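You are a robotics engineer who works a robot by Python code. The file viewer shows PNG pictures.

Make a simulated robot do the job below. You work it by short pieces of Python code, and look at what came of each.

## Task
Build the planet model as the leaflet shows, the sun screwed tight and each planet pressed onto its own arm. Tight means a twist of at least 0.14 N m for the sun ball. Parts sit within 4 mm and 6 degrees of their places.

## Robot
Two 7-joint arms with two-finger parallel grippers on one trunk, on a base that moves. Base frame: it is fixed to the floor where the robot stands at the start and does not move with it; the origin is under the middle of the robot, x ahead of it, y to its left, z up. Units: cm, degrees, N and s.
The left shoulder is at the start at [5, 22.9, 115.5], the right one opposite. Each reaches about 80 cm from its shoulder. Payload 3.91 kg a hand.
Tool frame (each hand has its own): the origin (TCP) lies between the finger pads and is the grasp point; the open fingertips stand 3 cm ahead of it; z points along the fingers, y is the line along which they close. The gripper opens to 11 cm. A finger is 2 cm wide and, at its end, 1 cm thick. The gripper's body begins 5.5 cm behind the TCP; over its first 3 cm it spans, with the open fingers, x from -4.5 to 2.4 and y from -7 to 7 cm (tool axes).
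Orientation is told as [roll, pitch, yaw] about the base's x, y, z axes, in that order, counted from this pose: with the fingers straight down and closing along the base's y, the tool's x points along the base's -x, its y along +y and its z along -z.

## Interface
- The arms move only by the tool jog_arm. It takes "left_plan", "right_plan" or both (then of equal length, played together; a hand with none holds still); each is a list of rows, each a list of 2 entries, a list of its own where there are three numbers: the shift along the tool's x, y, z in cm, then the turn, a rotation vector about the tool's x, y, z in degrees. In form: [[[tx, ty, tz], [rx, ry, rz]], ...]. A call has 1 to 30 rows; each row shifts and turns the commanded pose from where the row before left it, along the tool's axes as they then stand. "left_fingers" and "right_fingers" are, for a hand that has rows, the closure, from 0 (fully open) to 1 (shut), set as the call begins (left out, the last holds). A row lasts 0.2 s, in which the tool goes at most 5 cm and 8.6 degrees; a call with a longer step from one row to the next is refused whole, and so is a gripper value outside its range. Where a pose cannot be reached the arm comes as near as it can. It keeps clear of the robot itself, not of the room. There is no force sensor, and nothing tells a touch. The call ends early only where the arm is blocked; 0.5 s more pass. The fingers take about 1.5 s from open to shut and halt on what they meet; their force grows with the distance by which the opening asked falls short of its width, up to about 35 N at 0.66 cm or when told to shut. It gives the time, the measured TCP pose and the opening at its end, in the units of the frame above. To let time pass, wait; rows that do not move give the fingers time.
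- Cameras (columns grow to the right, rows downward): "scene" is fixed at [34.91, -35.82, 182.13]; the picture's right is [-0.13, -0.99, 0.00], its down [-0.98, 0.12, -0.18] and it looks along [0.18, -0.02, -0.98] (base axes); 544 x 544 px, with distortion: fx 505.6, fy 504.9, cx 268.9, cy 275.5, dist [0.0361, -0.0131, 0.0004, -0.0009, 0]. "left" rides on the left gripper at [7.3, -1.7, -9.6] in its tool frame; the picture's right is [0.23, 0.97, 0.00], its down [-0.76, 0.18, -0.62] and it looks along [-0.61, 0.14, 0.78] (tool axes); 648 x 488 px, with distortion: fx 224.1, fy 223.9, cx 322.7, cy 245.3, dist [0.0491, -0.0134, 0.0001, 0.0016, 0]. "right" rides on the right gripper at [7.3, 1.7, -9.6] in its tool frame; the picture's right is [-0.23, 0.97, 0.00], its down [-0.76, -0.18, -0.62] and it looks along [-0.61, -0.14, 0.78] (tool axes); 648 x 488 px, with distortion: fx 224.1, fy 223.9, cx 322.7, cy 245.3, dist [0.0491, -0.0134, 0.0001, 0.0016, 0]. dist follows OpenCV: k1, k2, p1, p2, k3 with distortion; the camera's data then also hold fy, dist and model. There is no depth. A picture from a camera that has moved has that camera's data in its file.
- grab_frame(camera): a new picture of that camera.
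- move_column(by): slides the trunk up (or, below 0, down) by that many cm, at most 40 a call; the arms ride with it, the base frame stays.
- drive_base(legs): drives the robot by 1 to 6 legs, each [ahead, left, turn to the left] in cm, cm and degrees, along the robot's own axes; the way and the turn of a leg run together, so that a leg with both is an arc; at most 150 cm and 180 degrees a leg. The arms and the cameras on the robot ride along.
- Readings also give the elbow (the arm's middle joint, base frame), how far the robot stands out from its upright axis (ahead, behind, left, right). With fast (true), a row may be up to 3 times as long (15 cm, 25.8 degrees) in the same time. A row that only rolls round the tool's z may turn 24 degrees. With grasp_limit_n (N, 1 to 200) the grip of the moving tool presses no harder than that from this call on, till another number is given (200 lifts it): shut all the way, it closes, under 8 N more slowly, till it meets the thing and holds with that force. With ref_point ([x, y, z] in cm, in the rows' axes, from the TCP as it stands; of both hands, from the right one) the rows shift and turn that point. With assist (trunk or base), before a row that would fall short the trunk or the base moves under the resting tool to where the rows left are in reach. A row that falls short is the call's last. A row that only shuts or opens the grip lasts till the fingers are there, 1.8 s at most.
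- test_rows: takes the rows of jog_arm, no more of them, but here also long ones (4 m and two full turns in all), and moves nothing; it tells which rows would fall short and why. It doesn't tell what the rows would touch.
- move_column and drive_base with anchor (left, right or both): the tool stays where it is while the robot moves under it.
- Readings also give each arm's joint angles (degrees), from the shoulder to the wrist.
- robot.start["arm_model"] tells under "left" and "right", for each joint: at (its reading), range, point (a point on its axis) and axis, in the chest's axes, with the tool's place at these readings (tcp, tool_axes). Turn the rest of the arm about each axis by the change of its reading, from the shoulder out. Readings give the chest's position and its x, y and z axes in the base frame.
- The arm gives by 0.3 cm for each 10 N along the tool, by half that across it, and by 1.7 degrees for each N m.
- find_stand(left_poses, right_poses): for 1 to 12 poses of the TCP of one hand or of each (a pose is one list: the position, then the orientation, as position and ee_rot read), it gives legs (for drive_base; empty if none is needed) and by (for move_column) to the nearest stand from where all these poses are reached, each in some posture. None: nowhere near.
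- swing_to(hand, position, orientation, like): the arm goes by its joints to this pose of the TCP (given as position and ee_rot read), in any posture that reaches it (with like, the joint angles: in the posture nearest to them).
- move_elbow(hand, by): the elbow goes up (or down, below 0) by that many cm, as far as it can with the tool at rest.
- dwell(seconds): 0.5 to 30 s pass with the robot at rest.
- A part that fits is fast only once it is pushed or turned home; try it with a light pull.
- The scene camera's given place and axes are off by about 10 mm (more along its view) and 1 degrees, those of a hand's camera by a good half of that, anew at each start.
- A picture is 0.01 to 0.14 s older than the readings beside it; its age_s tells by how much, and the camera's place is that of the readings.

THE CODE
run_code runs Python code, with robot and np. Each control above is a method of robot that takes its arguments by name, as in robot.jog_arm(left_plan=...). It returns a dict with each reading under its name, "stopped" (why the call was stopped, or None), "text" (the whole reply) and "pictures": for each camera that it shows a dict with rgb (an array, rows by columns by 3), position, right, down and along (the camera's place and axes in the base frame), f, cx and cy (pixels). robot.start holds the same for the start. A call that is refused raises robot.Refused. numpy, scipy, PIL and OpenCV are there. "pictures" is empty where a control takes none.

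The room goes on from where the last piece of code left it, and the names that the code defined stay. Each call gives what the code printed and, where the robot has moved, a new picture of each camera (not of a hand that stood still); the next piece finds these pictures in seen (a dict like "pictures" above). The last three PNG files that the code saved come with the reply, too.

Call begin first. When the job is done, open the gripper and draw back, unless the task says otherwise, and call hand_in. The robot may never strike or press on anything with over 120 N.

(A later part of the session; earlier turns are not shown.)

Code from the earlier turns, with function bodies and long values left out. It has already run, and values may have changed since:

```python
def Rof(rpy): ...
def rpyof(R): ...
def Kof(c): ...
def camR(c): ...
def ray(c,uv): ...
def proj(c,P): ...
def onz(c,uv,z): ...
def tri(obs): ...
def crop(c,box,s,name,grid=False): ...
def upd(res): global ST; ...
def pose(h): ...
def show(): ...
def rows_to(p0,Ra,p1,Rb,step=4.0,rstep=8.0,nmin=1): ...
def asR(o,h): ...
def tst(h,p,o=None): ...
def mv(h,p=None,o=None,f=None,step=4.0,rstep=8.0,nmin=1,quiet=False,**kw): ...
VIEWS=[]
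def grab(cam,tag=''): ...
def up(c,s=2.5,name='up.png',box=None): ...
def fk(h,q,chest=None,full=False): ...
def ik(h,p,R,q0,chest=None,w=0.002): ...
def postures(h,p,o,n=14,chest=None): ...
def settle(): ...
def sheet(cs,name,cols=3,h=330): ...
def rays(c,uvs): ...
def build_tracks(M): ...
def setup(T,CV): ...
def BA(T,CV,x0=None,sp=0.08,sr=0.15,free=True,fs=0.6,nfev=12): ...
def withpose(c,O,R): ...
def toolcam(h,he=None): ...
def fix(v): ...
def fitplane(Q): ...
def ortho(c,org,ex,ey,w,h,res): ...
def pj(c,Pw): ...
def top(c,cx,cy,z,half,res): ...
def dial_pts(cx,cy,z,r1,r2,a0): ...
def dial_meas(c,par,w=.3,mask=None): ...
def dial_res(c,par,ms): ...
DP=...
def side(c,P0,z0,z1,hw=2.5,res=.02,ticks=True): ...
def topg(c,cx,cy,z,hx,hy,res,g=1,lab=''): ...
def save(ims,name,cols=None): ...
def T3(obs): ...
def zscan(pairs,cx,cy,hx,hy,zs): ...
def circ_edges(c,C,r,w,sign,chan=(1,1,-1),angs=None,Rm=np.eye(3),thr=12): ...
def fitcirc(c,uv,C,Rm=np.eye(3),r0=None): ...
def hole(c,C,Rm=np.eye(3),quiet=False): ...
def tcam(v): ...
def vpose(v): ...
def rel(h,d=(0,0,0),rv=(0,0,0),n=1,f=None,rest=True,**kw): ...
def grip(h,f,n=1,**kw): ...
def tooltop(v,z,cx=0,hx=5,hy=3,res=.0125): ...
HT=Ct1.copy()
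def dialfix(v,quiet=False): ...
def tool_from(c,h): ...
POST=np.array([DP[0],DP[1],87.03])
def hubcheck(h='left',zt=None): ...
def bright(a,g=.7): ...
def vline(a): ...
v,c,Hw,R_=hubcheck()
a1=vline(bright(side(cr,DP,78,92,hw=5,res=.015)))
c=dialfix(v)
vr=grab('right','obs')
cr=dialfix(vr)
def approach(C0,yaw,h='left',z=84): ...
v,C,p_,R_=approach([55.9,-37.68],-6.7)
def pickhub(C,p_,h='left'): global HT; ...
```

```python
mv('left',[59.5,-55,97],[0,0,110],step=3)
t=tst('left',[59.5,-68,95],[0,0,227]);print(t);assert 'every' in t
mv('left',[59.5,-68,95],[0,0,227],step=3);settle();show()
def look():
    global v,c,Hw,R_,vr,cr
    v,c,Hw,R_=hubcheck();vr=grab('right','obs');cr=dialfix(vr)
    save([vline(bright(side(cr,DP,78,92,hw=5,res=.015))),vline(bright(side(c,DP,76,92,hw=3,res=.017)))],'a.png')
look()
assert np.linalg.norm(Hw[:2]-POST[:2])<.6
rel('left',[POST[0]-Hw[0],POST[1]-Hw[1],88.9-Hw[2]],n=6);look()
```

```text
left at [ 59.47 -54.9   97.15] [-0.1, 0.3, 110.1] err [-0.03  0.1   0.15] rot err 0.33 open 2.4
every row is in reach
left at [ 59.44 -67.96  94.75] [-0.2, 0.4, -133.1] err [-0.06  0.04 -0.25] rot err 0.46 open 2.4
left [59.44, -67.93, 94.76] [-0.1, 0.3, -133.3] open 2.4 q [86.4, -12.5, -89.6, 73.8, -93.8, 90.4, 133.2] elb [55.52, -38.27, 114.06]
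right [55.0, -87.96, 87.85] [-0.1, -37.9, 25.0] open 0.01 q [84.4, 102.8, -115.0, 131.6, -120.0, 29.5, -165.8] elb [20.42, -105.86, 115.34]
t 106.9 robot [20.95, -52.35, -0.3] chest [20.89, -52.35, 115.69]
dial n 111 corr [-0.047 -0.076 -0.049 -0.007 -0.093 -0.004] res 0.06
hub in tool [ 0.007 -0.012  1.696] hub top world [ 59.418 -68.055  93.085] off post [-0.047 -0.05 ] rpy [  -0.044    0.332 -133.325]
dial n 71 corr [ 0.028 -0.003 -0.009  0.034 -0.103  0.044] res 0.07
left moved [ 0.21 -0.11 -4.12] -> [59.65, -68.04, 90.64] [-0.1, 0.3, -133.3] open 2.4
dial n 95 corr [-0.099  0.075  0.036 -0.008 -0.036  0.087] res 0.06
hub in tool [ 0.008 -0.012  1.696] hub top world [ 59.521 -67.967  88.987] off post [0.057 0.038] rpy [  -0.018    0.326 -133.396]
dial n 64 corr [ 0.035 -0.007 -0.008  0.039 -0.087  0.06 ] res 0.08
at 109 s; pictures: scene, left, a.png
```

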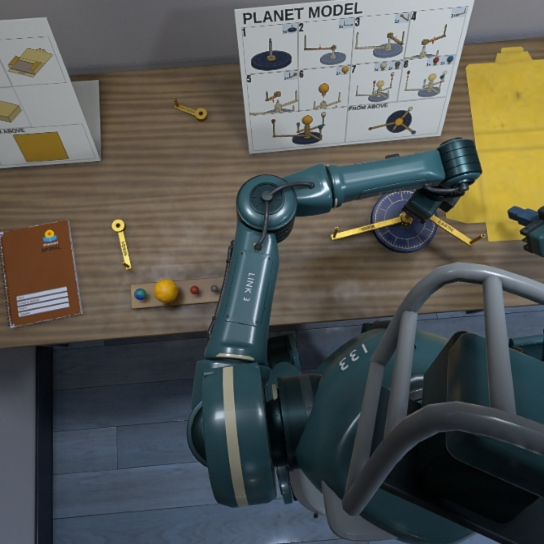

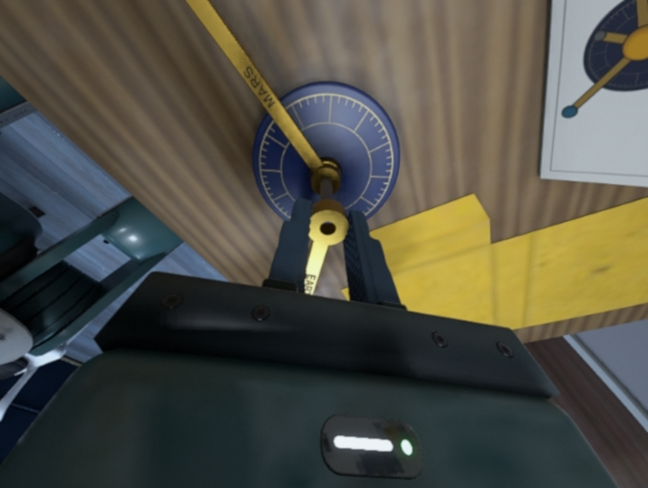

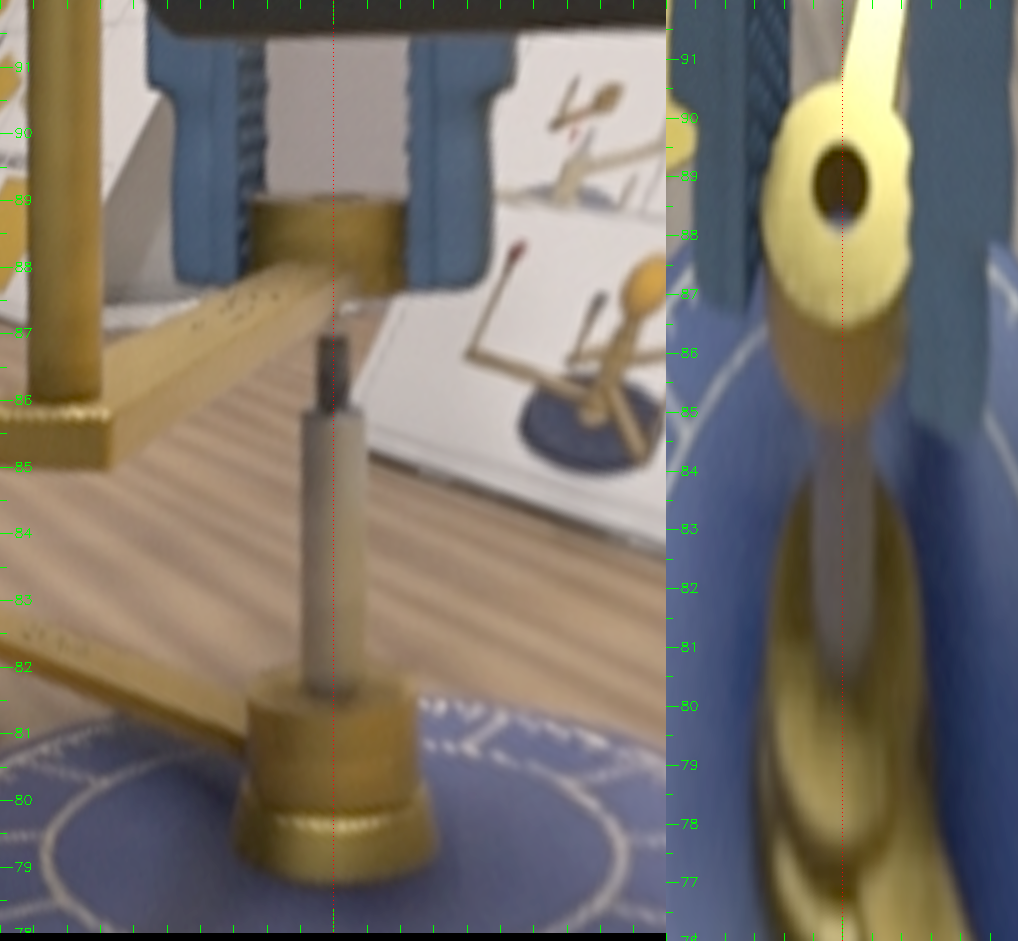

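```python
rel('left',[-.04,-.025,-1.2],n=5);look()
assert np.linalg.norm(Hw[:2]-POST[:2])<.15
d=(POST[:2]-Hw[:2])*.6
rel('left',[d[0],d[1],-1.2],n=8);look()
```

```text
left moved [-0.17  0.08 -1.16] -> [59.48, -67.96, 89.48] [-0.1, 0.3, -133.3] open 2.4
dial n 92 corr [-0.172  0.082 -0.021 -0.045 -0.016  0.064] res 0.07
hub in tool [ 0.008 -0.011  1.696] hub top world [ 59.372 -67.925  87.759] off post [-0.092  0.08 ] rpy [   0.063    0.3   -133.364]
dial n 63 corr [ 0.042 -0.002  0.008  0.013 -0.066  0.066] res 0.07
left moved [ 0.11 -0.07 -1.27] -> [59.59, -68.03, 88.21] [-0.2, 0.2, -133.3] open 2.4
dial n 90 corr [-0.139 -0.02  -0.04  -0.017 -0.118 -0.11 ] res 0.06
hub in tool [ 0.    -0.013  1.696] hub top world [ 59.461 -68.072  86.542] off post [-0.003 -0.067] rpy [  -0.158    0.25  -133.394]
dial n 60 corr [ 0.044 -0.001 -0.004  0.018 -0.104  0.075] res 0.05
at 113 s; pictures: scene, left, a.png
```

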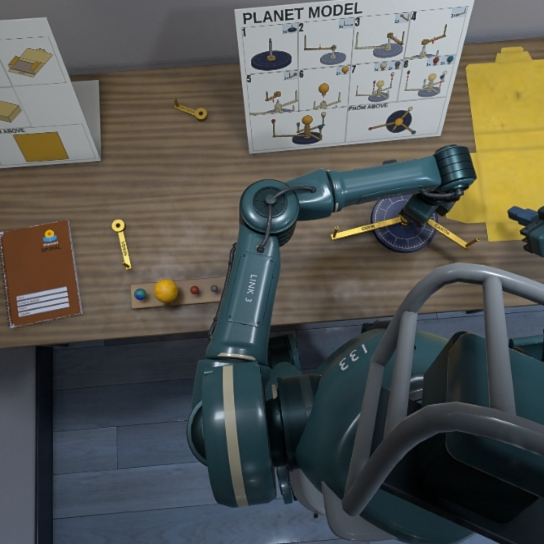

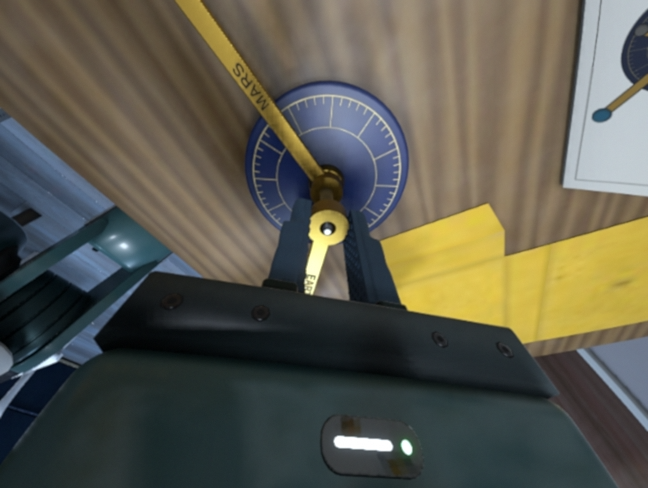

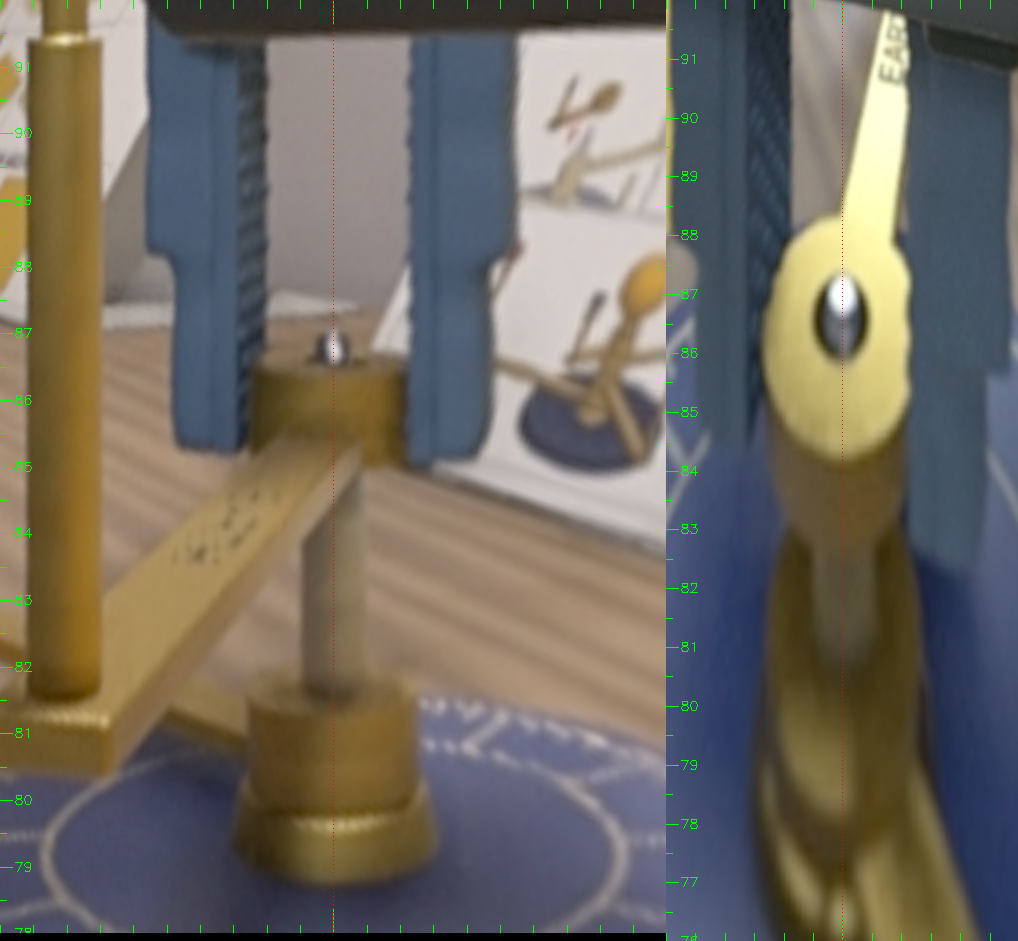

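```python
rel('left',[0,.03,-3.1],n=10);look()
assert abs(Hw[2]-83.44)<.3
rel('left',[0,0,82.95-Hw[2]],n=4);look();a1=vline(bright(side(cr,DP,78,92,hw=5,res=.015)))
grip('left',0.62)
rel('left',[0,0,10],n=8)
v=grab('left','after');c=dialfix(v);vr=grab('right','obs');cr=dialfix(vr)
save([a1,vline(bright(side(cr,DP,78,92,hw=7,res=.015)))],'a.png')
```

```text
left moved [-0.04 -0.09 -3.06] -> [59.55, -68.12, 85.15] [-0.3, 0.1, -132.9] open 2.4
dial n 90 corr [-0.138  0.032 -0.025 -0.022 -0.066 -0.021] res 0.07
hub in tool [ 0.005 -0.015  1.696] hub top world [ 59.46  -68.052  83.486] off post [-0.005 -0.047] rpy [  -0.207    0.204 -132.916]
dial n 43 corr [ 0.044  0.012  0.003  0.016 -0.087  0.061] res 0.07
left moved [-0.09  0.13 -0.51] -> [59.46, -67.99, 84.64] [-0.2, 0.1, -132.9] open 2.4
dial n 89 corr [-0.064 -0.002 -0.026 -0.047 -0.053 -0.053] res 0.06
hub in tool [ 0.008 -0.016  1.696] hub top world [ 59.463 -68.047  82.964] off post [-0.001 -0.043] rpy [  -0.126    0.215 -132.889]
dial n 39 corr [ 0.045  0.008  0.006  0.013 -0.078  0.052] res 0.06
left opening 4.19 [59.52, -68.02, 84.56] [-0.2, 0.1, -132.9]
left moved [ 0.02 -0.13 10.14] -> [59.54, -68.15, 94.7] [-0.2, 0.2, -132.9] open 4.19
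dial n 111 corr [-0.125  0.058 -0.027 -0.011  0.008  0.042] res 0.06
dial n 40 corr [ 0.028  0.009  0.005 -0.002 -0.105  0.05 ] res 0.04
at 121 s; pictures: scene, left, a.png
```

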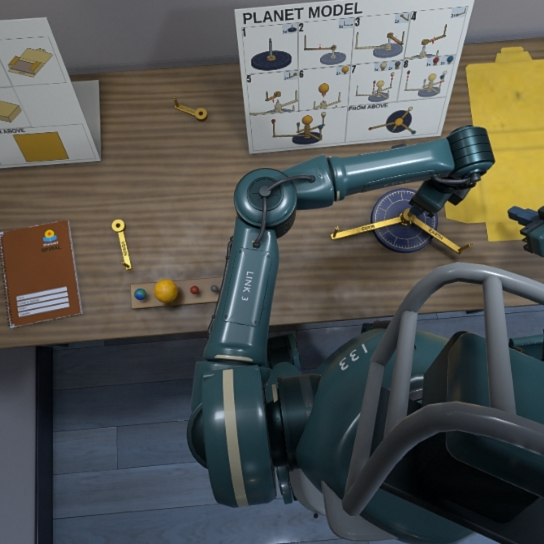

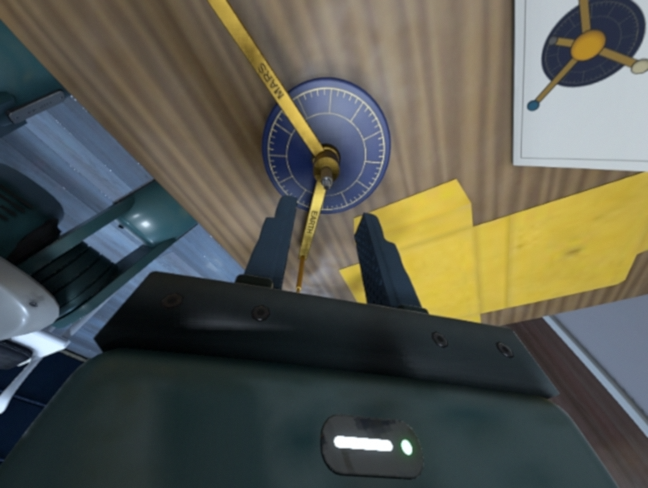

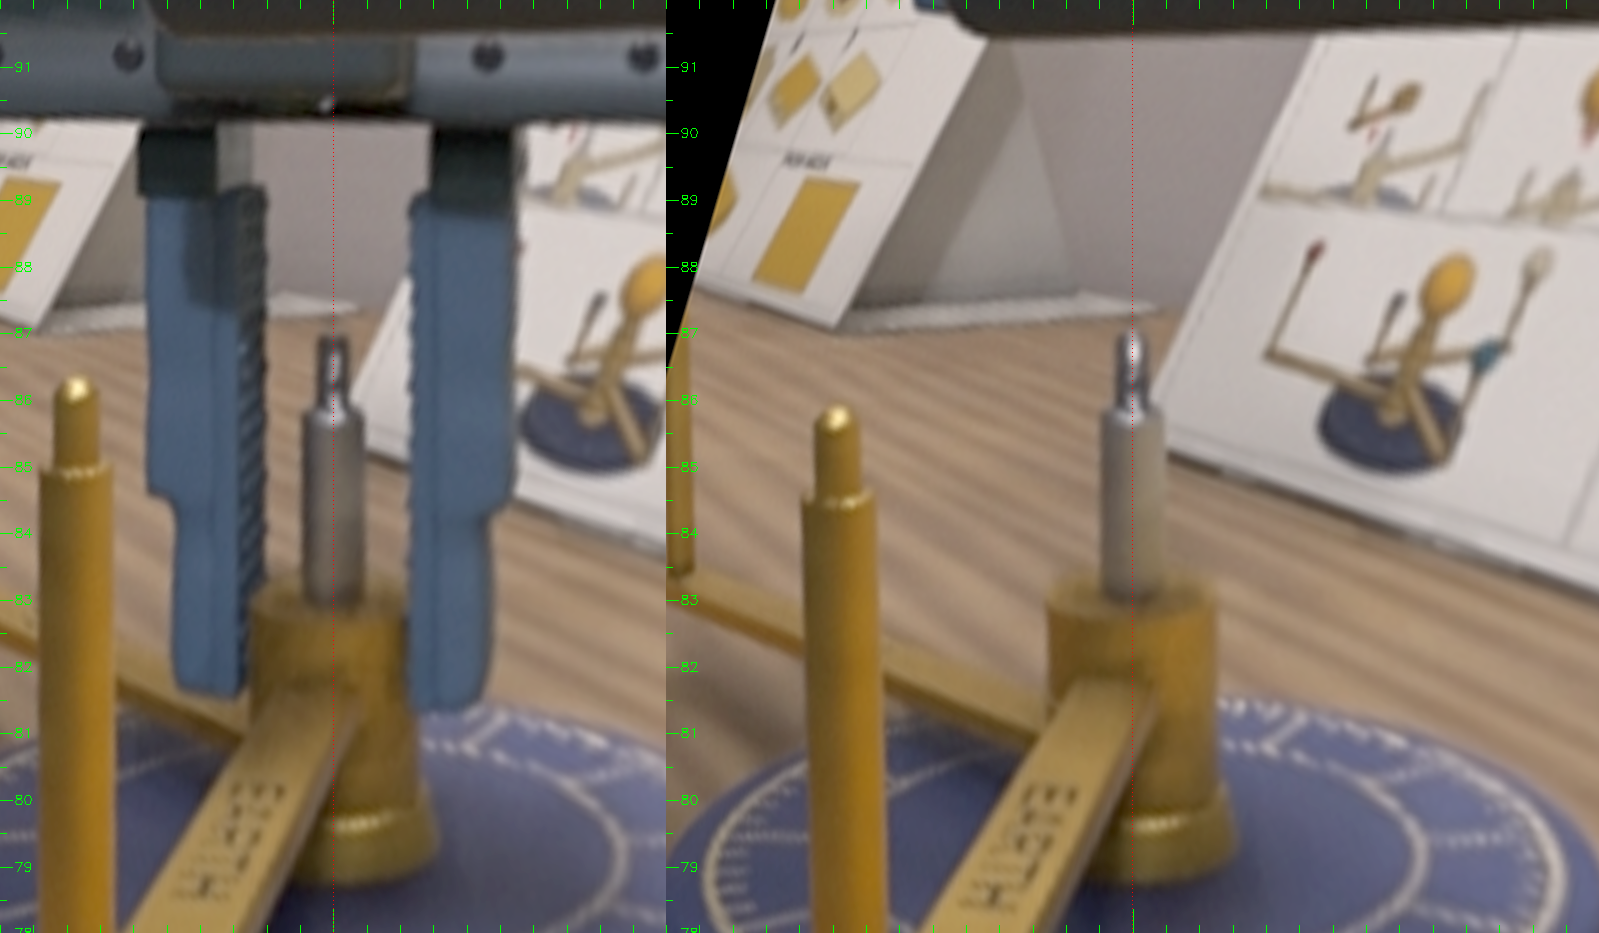

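```python
mv('left',[59.5,-66,98],[0,0,227])
mv('left',[60,-40,98],[0,0,115])
t=tst('left',[66.2,-7.8,94],[0,0,7.3]);print(t);assert 'every' in t
mv('left',[66.2,-7.8,94],[0,0,7.3]);settle();show()
v,C,p_,R_=approach([66.22,-7.82],7.3)
save([topg(fix(v),62,-8,79.42,6.5,6,.0125,lab=v['id'])],'a.png')
```

```text
left at [ 59.45 -65.78  98.07] [0.1, -0.2, -133.4] err [-0.05  0.22  0.07] rot err 0.46 open 4.19
left at [ 59.89 -40.29  98.05] [0.1, 0.0, 115.2] err [-0.11 -0.29  0.05] rot err 0.22 open 4.19
every row is in reach
left at [66.36 -7.75 93.92] [0.2, 0.0, 7.1] err [ 0.16  0.05 -0.08] rot err 0.28 open 4.19
left [66.35, -7.75, 93.93] [0.3, -0.1, 7.1] open 4.19 q [81.0, 72.7, -83.7, 90.1, -92.9, 87.7, -155.2] elb [37.04, -0.47, 114.15]
right [55.0, -87.97, 87.85] [-0.1, -37.9, 25.0] open 0.01 q [86.2, 102.9, -116.8, 131.5, -120.2, 29.6, -166.0] elb [20.33, -106.04, 115.33]
t 129.3 robot [20.95, -52.35, -0.3] chest [20.85, -52.28, 115.75]
hole [66.269 -7.76  79.42 ] r 0.472 sd 0.003 n 60
left at [66.2  -7.67 84.07] [0.3, -0.1, 7.2] err [-0.069  0.09   0.07 ] rot err 0.33 open 4.4
hole [66.256 -7.732 79.42 ] r 0.501 sd 0.006 n 60
tcp [66.197 -7.609 84.052] [0.255 0.016 7.645] hub in tool [-0.044 -0.15   4.632]
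at 131 s; pictures: scene, left, a.png
```

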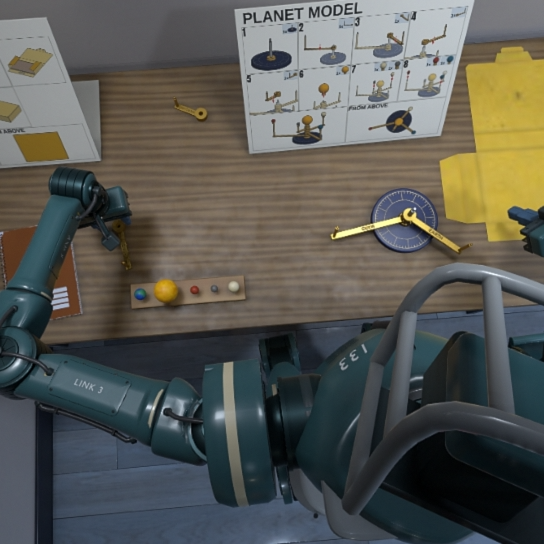

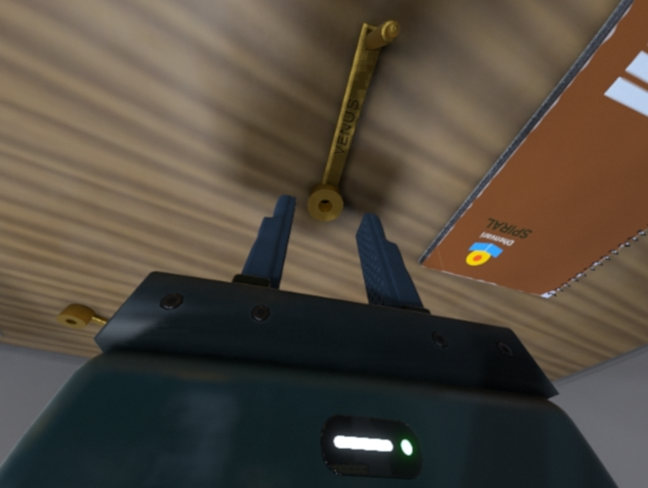

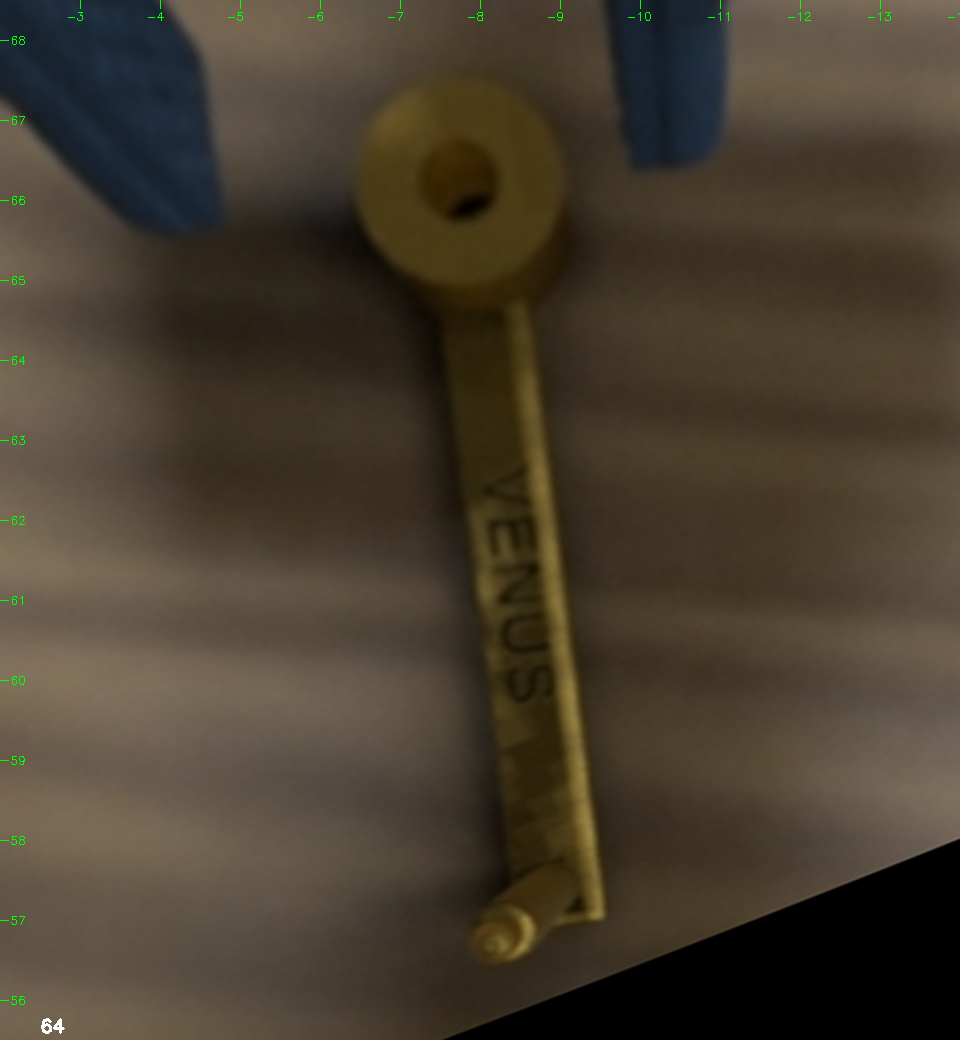

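```python
pickhub(C,p_)
import shutil;shutil.copy('a.png','b.png')
mv('left',[65,-12,97],[0,0,7.3])
t=tst('left',[59.5,-68,96],[0,0,142.5]);print(t);assert 'every' in t
mv('left',[59.5,-68,96],[0,0,142.5],step=3);settle()
look()
assert np.linalg.norm(Hw[:2]-POST[:2])<.6
rel('left',[POST[0]-Hw[0],POST[1]-Hw[1],88.9-Hw[2]],n=6);look()
```

```text
left moved [ 0.08 -0.24 -2.76] -> [66.25, -7.88, 81.32] [0.3, 0.1, 7.6] open 3.98
hole [66.182 -7.885 79.42 ] r 0.497 sd 0.011 n 60
tcp [66.229 -7.876 81.258] [0.158 0.037 7.625] hub in tool [ 0.046 -0.008  1.838]
left opening 2.38 [66.25, -7.88, 81.33] [0.2, 0.1, 7.8]
hole [ 0.063 -0.022  1.838] r 0.497 sd 0.016 n 45
left moved [0.02 0.04 3.02] -> [66.27, -7.84, 84.35] [0.2, 0.2, 7.6] open 2.38
hole [ 0.048 -0.029  1.838] r 0.497 sd 0.009 n 57
left at [ 65.15 -12.07  96.95] [-0.2, 0.0, 7.3] err [ 0.15 -0.07 -0.05] rot err 0.2 open 2.38
every row is in reach
left at [ 59.2  -67.71  95.84] [0.0, 0.1, 142.4] err [-0.3   0.29 -0.16] rot err 0.14 open 2.38
dial n 80 corr [-0.061 -0.09   0.049 -0.006  0.053  0.014] res 0.07
hub in tool [-0.125  0.16   1.838] hub top world [ 58.913 -67.953  94.136] off post [-0.552  0.051] rpy [  0.105   0.072 142.335]
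dial n 42 corr [ 0.034  0.004  0.021 -0.018 -0.085  0.035] res 0.06
left moved [ 0.61 -0.21 -5.16] -> [59.81, -67.94, 90.71] [0.1, 0.1, 142.4] open 2.38
dial n 74 corr [-0.062  0.076 -0.008  0.043  0.025  0.079] res 0.06
hub in tool [0.018 0.096 1.838] hub top world [ 59.711 -68.043  88.931] off post [ 0.246 -0.039] rpy [  0.075  -0.028 142.276]
dial n 41 corr [ 0.025 -0.     0.005 -0.007 -0.124  0.036] res 0.06
at 144 s; pictures: scene, left, b.png, a.png
```

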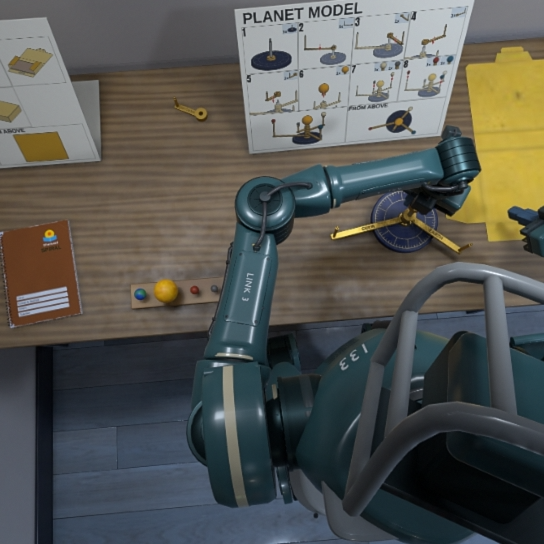

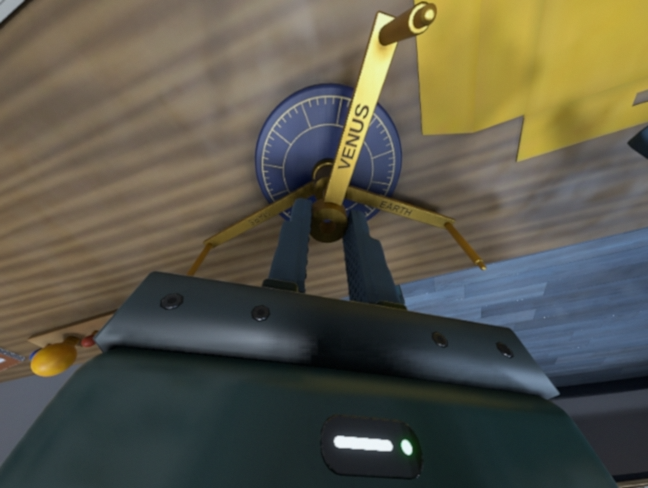

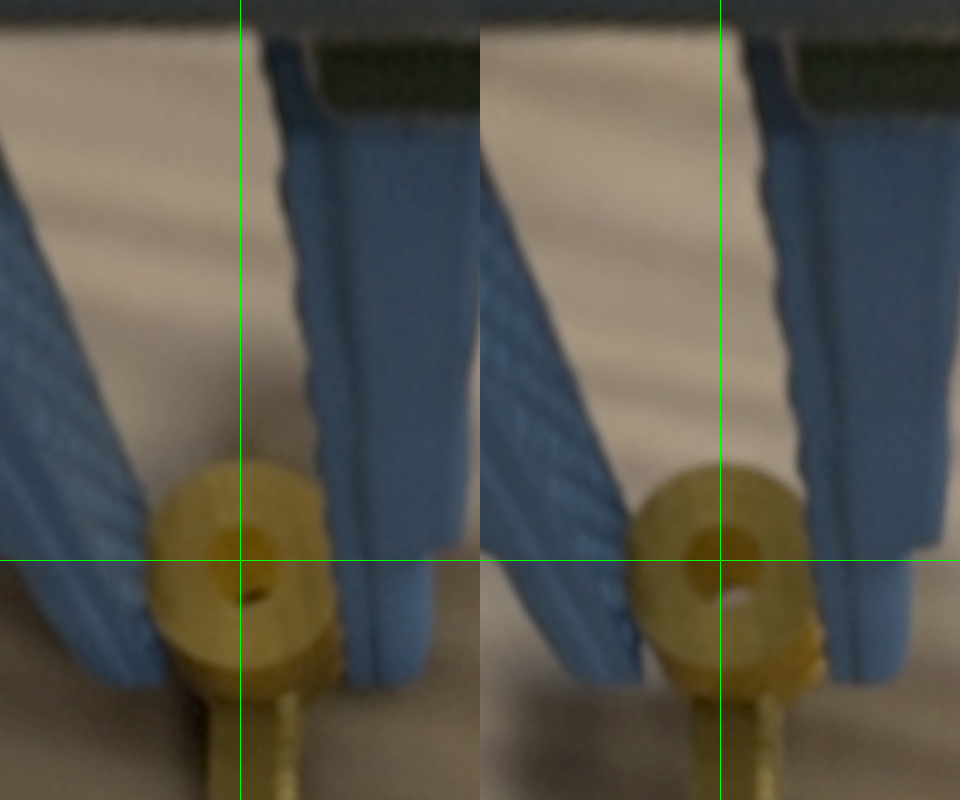

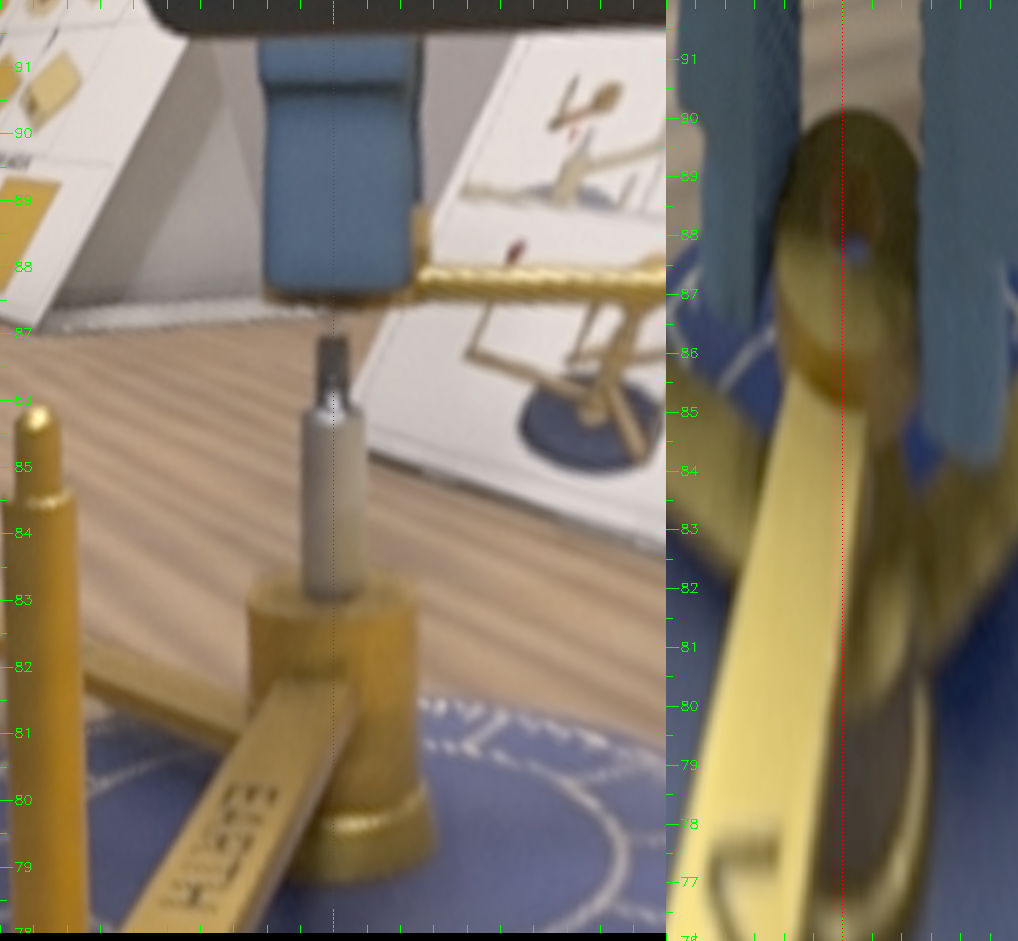

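```python
def hubcheck(h='left',zt=None):
    v=grab(h,'hub');c=dialfix(v);Ht,_=hole(tcam(v),HT,quiet=True);p_,R_=tool_from(c,h);Hw=p_+R_@HT
    print('hole seen',Ht,'hub top world',Hw,'off post',Hw[:2]-POST[:2],'rpy',rpyof(R_));return v,c,Hw,R_
look()
rel('left',[POST[0]-Hw[0],POST[1]-Hw[1],-.2],n=2);look()
```

```text
dial n 75 corr [-0.061  0.076 -0.006  0.042  0.027  0.078] res 0.07
hole seen [0.066 0.109 1.838] hub top world [ 59.812 -67.963  88.933] off post [0.347 0.042] rpy [  0.078  -0.029 142.276]
dial n 39 corr [ 0.024 -0.     0.004 -0.002 -0.118  0.031] res 0.06
left moved [-0.5   0.02 -0.12] -> [59.31, -67.92, 90.59] [0.1, 0.1, 142.4] open 2.38
dial n 75 corr [ 0.018  0.072 -0.076  0.044  0.032  0.048] res 0.06
hole seen [0.052 0.1   1.838] hub top world [ 59.441 -67.911  88.731] off post [-0.023  0.093] rpy [  0.119  -0.008 142.318]
dial n 39 corr [ 0.027  0.004  0.012 -0.012 -0.109  0.032] res 0.07
at 145 s; pictures: scene, left, a.png
```

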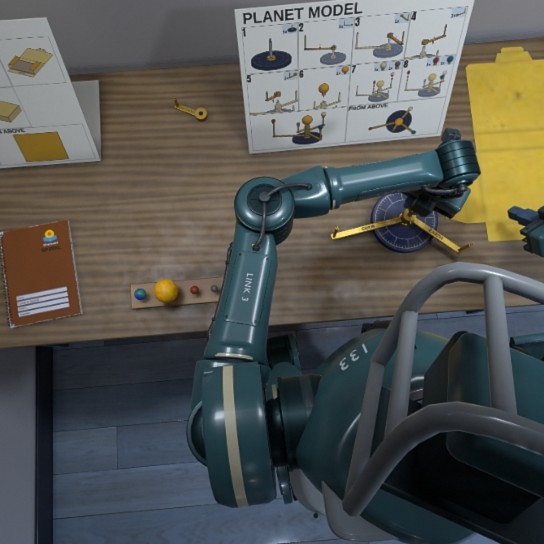

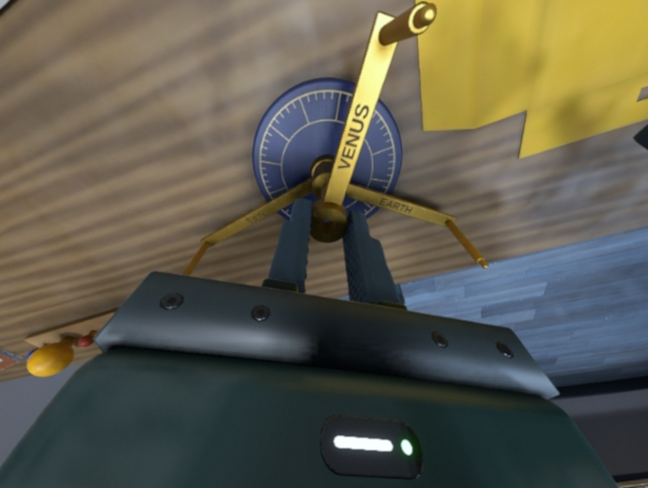

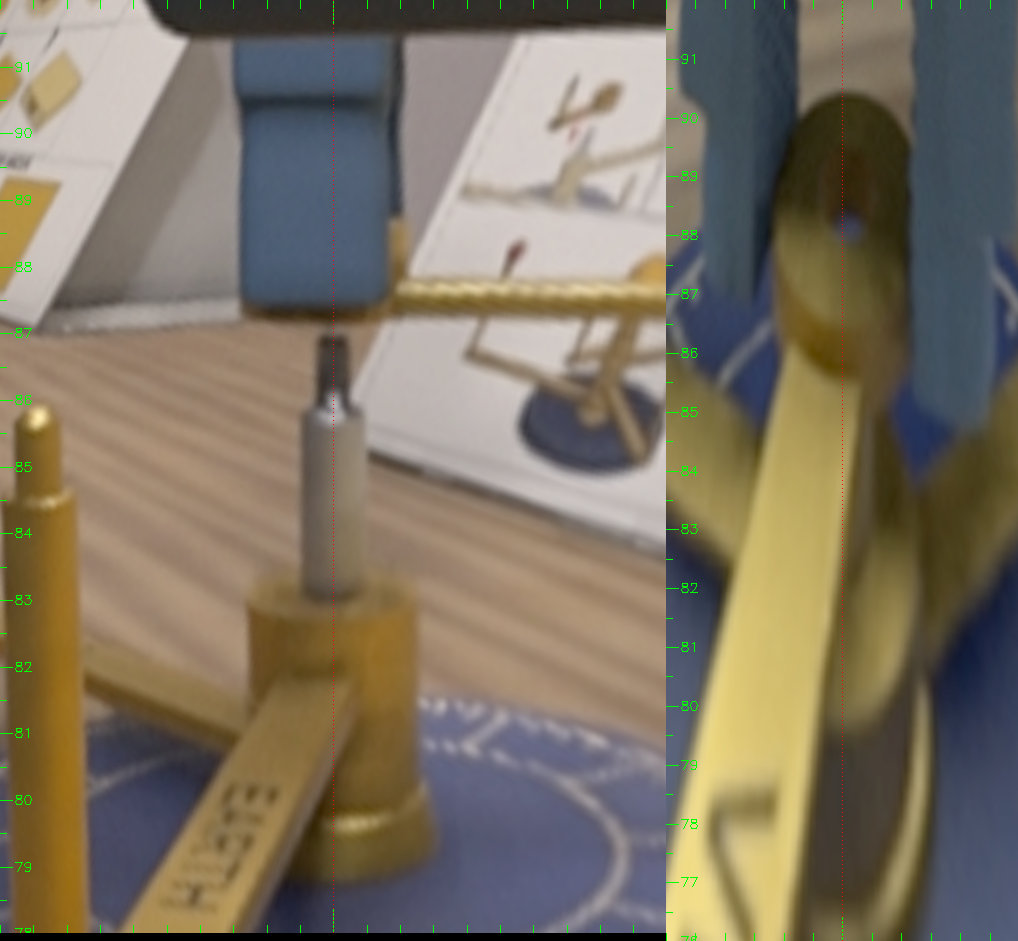

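```python
rel('left',[.09,-.11,0],n=1,rest=False);rel('left',[0,0,-1.0],n=5);look()
```

```text
left moved [0.35 0.   0.16] -> [59.66, -67.92, 90.75] [0.1, 0.1, 142.5] open 2.38
left moved [ 0.01 -0.09 -1.2 ] -> [59.67, -68.01, 89.55] [0.1, 0.1, 142.4] open 2.38
dial n 72 corr [-0.126 -0.035 -0.105  0.018  0.104  0.008] res 0.06
hole seen [ 0.061 -0.008  1.838] hub top world [ 59.557 -68.075  87.69 ] off post [ 0.092 -0.07 ] rpy [  0.071   0.019 142.307]
dial n 38 corr [ 0.025  0.005  0.01  -0.009 -0.107  0.025] res 0.06
at 148 s; pictures: scene, left, a.png
```

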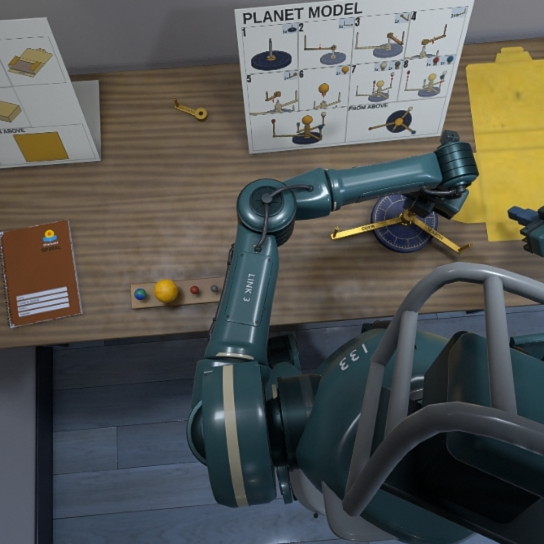

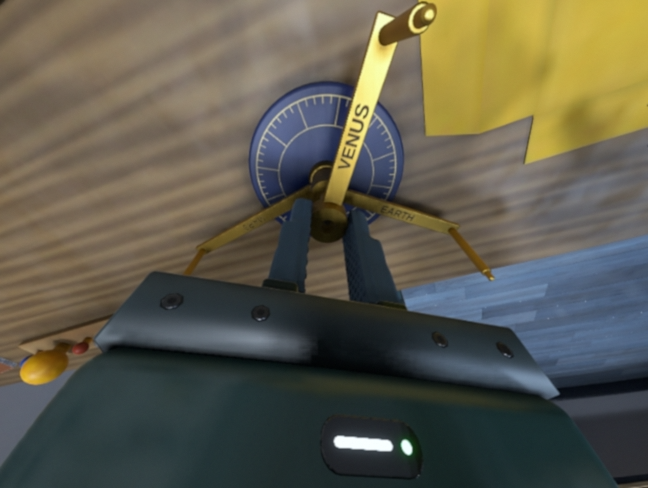

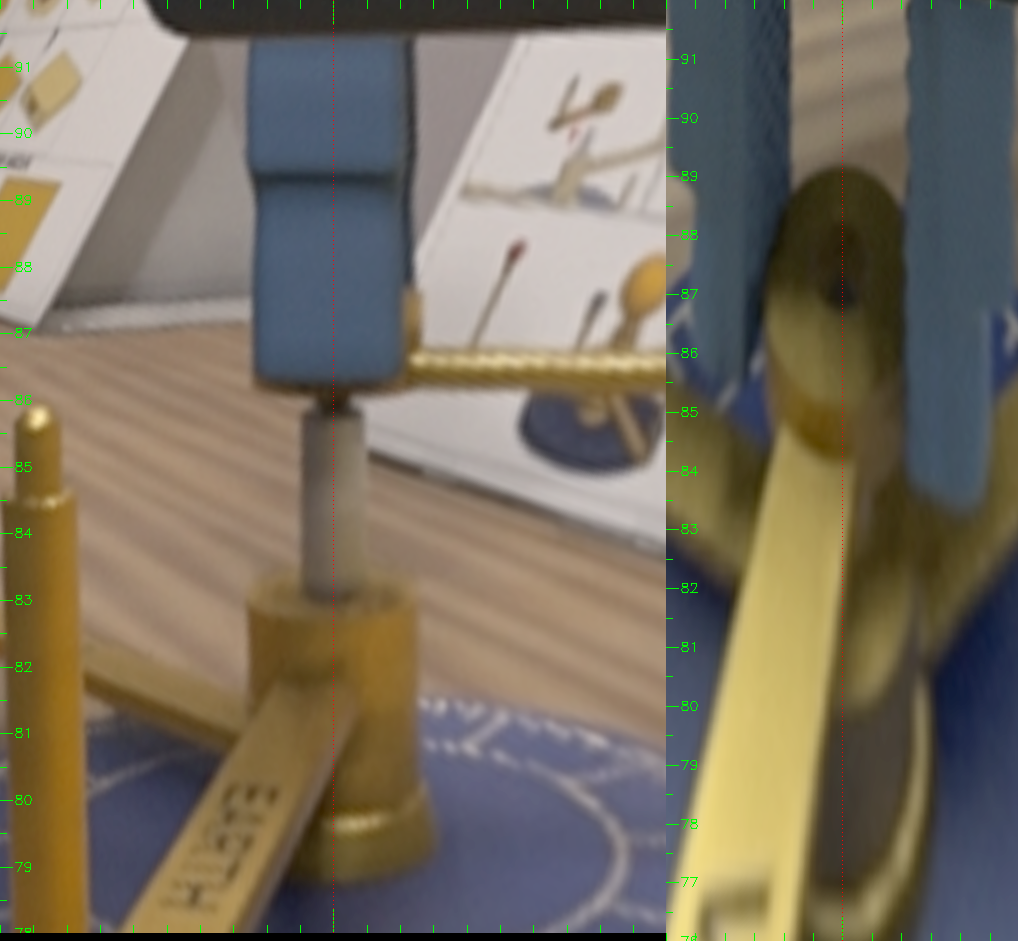

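```python
rel('left',[-.02,.02,-1.2],n=8);look()
assert abs(Hw[2]-86.49)<.2
rel('left',[0,0,84.9-Hw[2]],n=6);look()
```

```text
left moved [-0.06 -0.17 -1.06] -> [59.61, -68.18, 88.49] [0.2, 0.0, 142.4] open 2.38
dial n 73 corr [-0.131  0.055  0.342  0.054  0.066 -0.039] res 0.05
hole seen [ 0.065 -0.053  1.838] hub top world [ 59.489 -68.056  87.003] off post [ 0.025 -0.051] rpy [  0.087  -0.099 142.285]
dial n 44 corr [-0.006 -0.003  0.041  0.007 -0.154  0.059] res 0.06
Traceback (most recent call last):
  File "code41", line 3, in <module>
    assert abs(Hw[2]-86.49)<.2
           ^^^^^^^^^^^^^^^^^^^
AssertionError
at 150 s; pictures: scene, left, a.png
```

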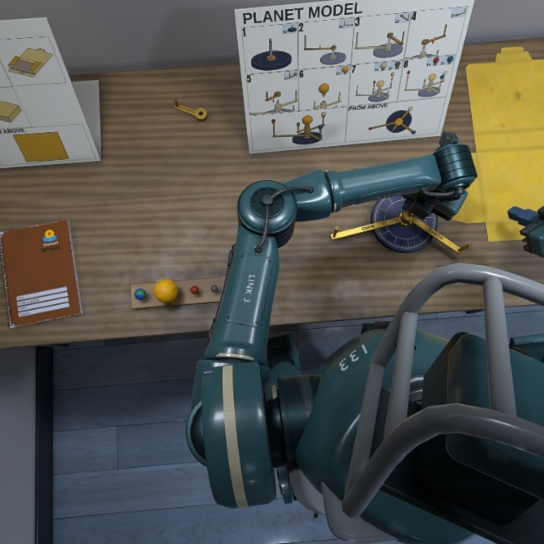

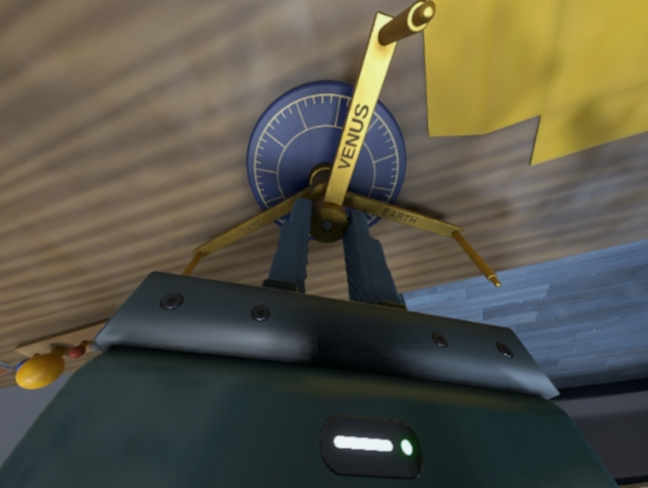

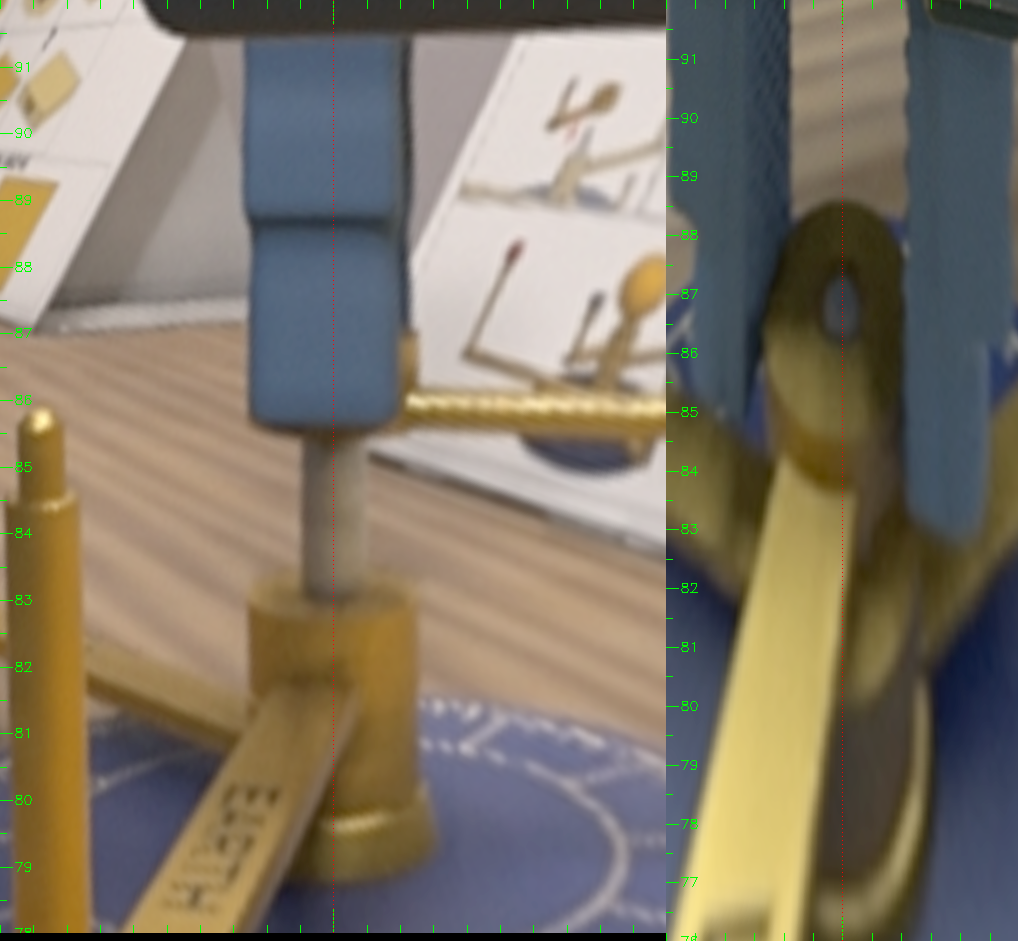

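```python
rel('left',[0,0,.9],n=3);look()
```

```text
left moved [-0.02  0.15  0.77] -> [59.59, -68.03, 89.26] [0.0, 0.0, 142.3] open 2.38
dial n 73 corr [-0.082  0.007 -0.102  0.035  0.067  0.027] res 0.05
hole seen [0.059 0.033 1.838] hub top world [ 59.54  -68.047  87.364] off post [ 0.076 -0.042] rpy [  0.134   0.041 142.338]
dial n 41 corr [ 0.016  0.007  0.038 -0.001 -0.129  0.041] res 0.04
at 152 s; pictures: scene, left, a.png
```

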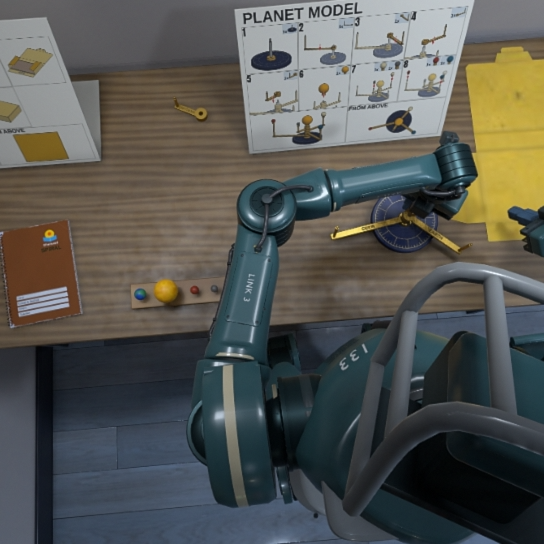

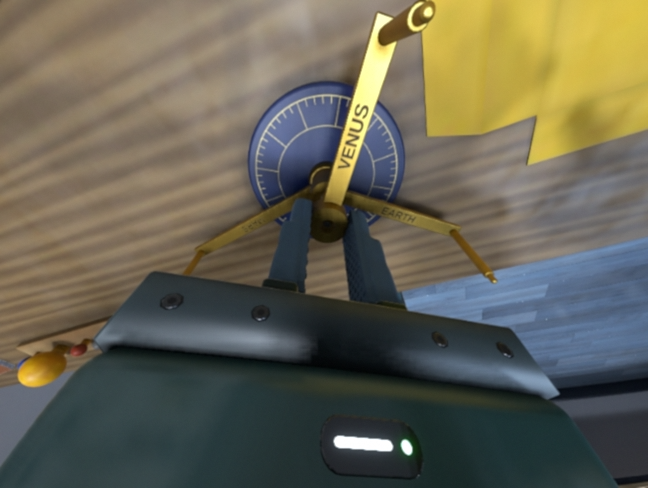

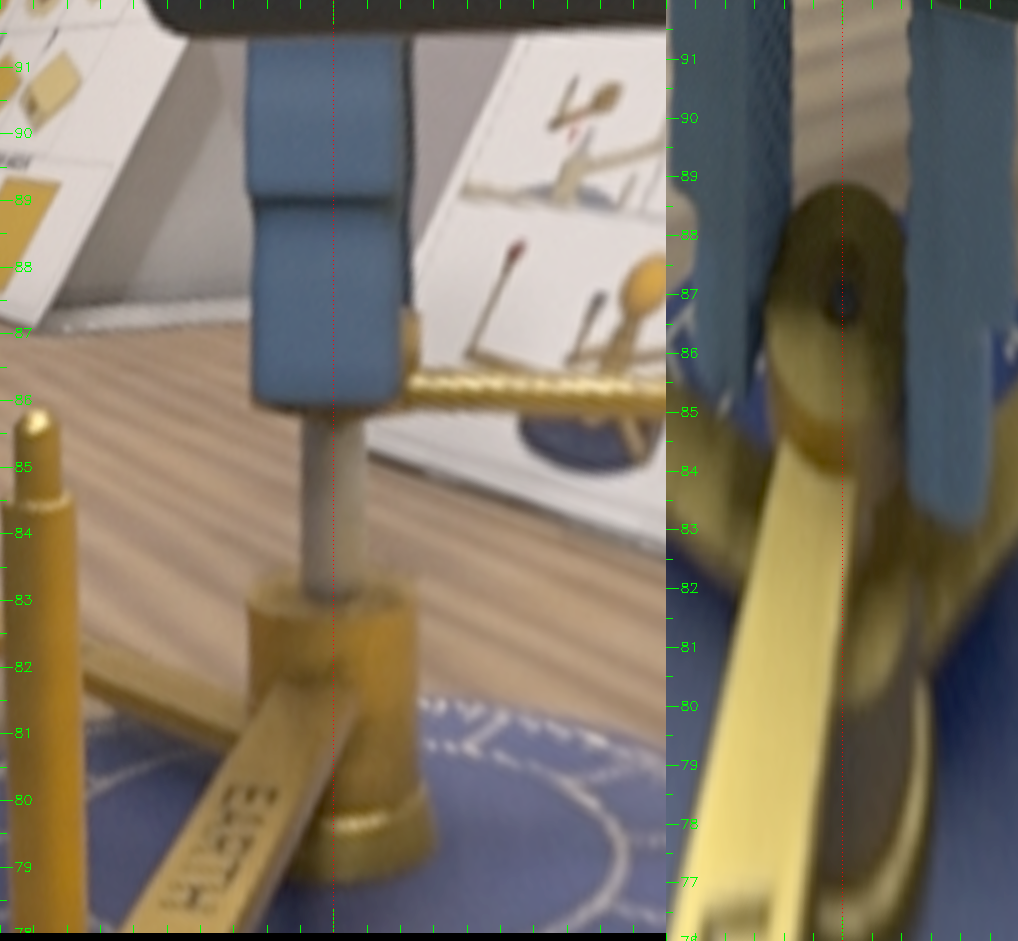

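```python
vg=[x_ for x_ in VIEWS if x_['tag']=='g'][-1];vl=[x_ for x_ in VIEWS if x_['tag']=='l'][-1];vlow=[x_ for x_ in VIEWS if x_['tag']=='low'][-1]
ims=[]
for x_ in(vlow,vg,vl,v):
    a=ortho(tcam(x_),[-2,2,2.8],[0,-1,0],[1,0,0],4,13,.0125).copy();a=bright(a,.6);a[::80,::3]=(0,255,0);a[::3,160]=(0,255,0);ims.append(a)
save(ims,'b.png')
save([bright(side(cr,DP,80,93,hw=11,res=.015))],'a.png')
```

```text
at 152 s; pictures: b.png, a.png
```

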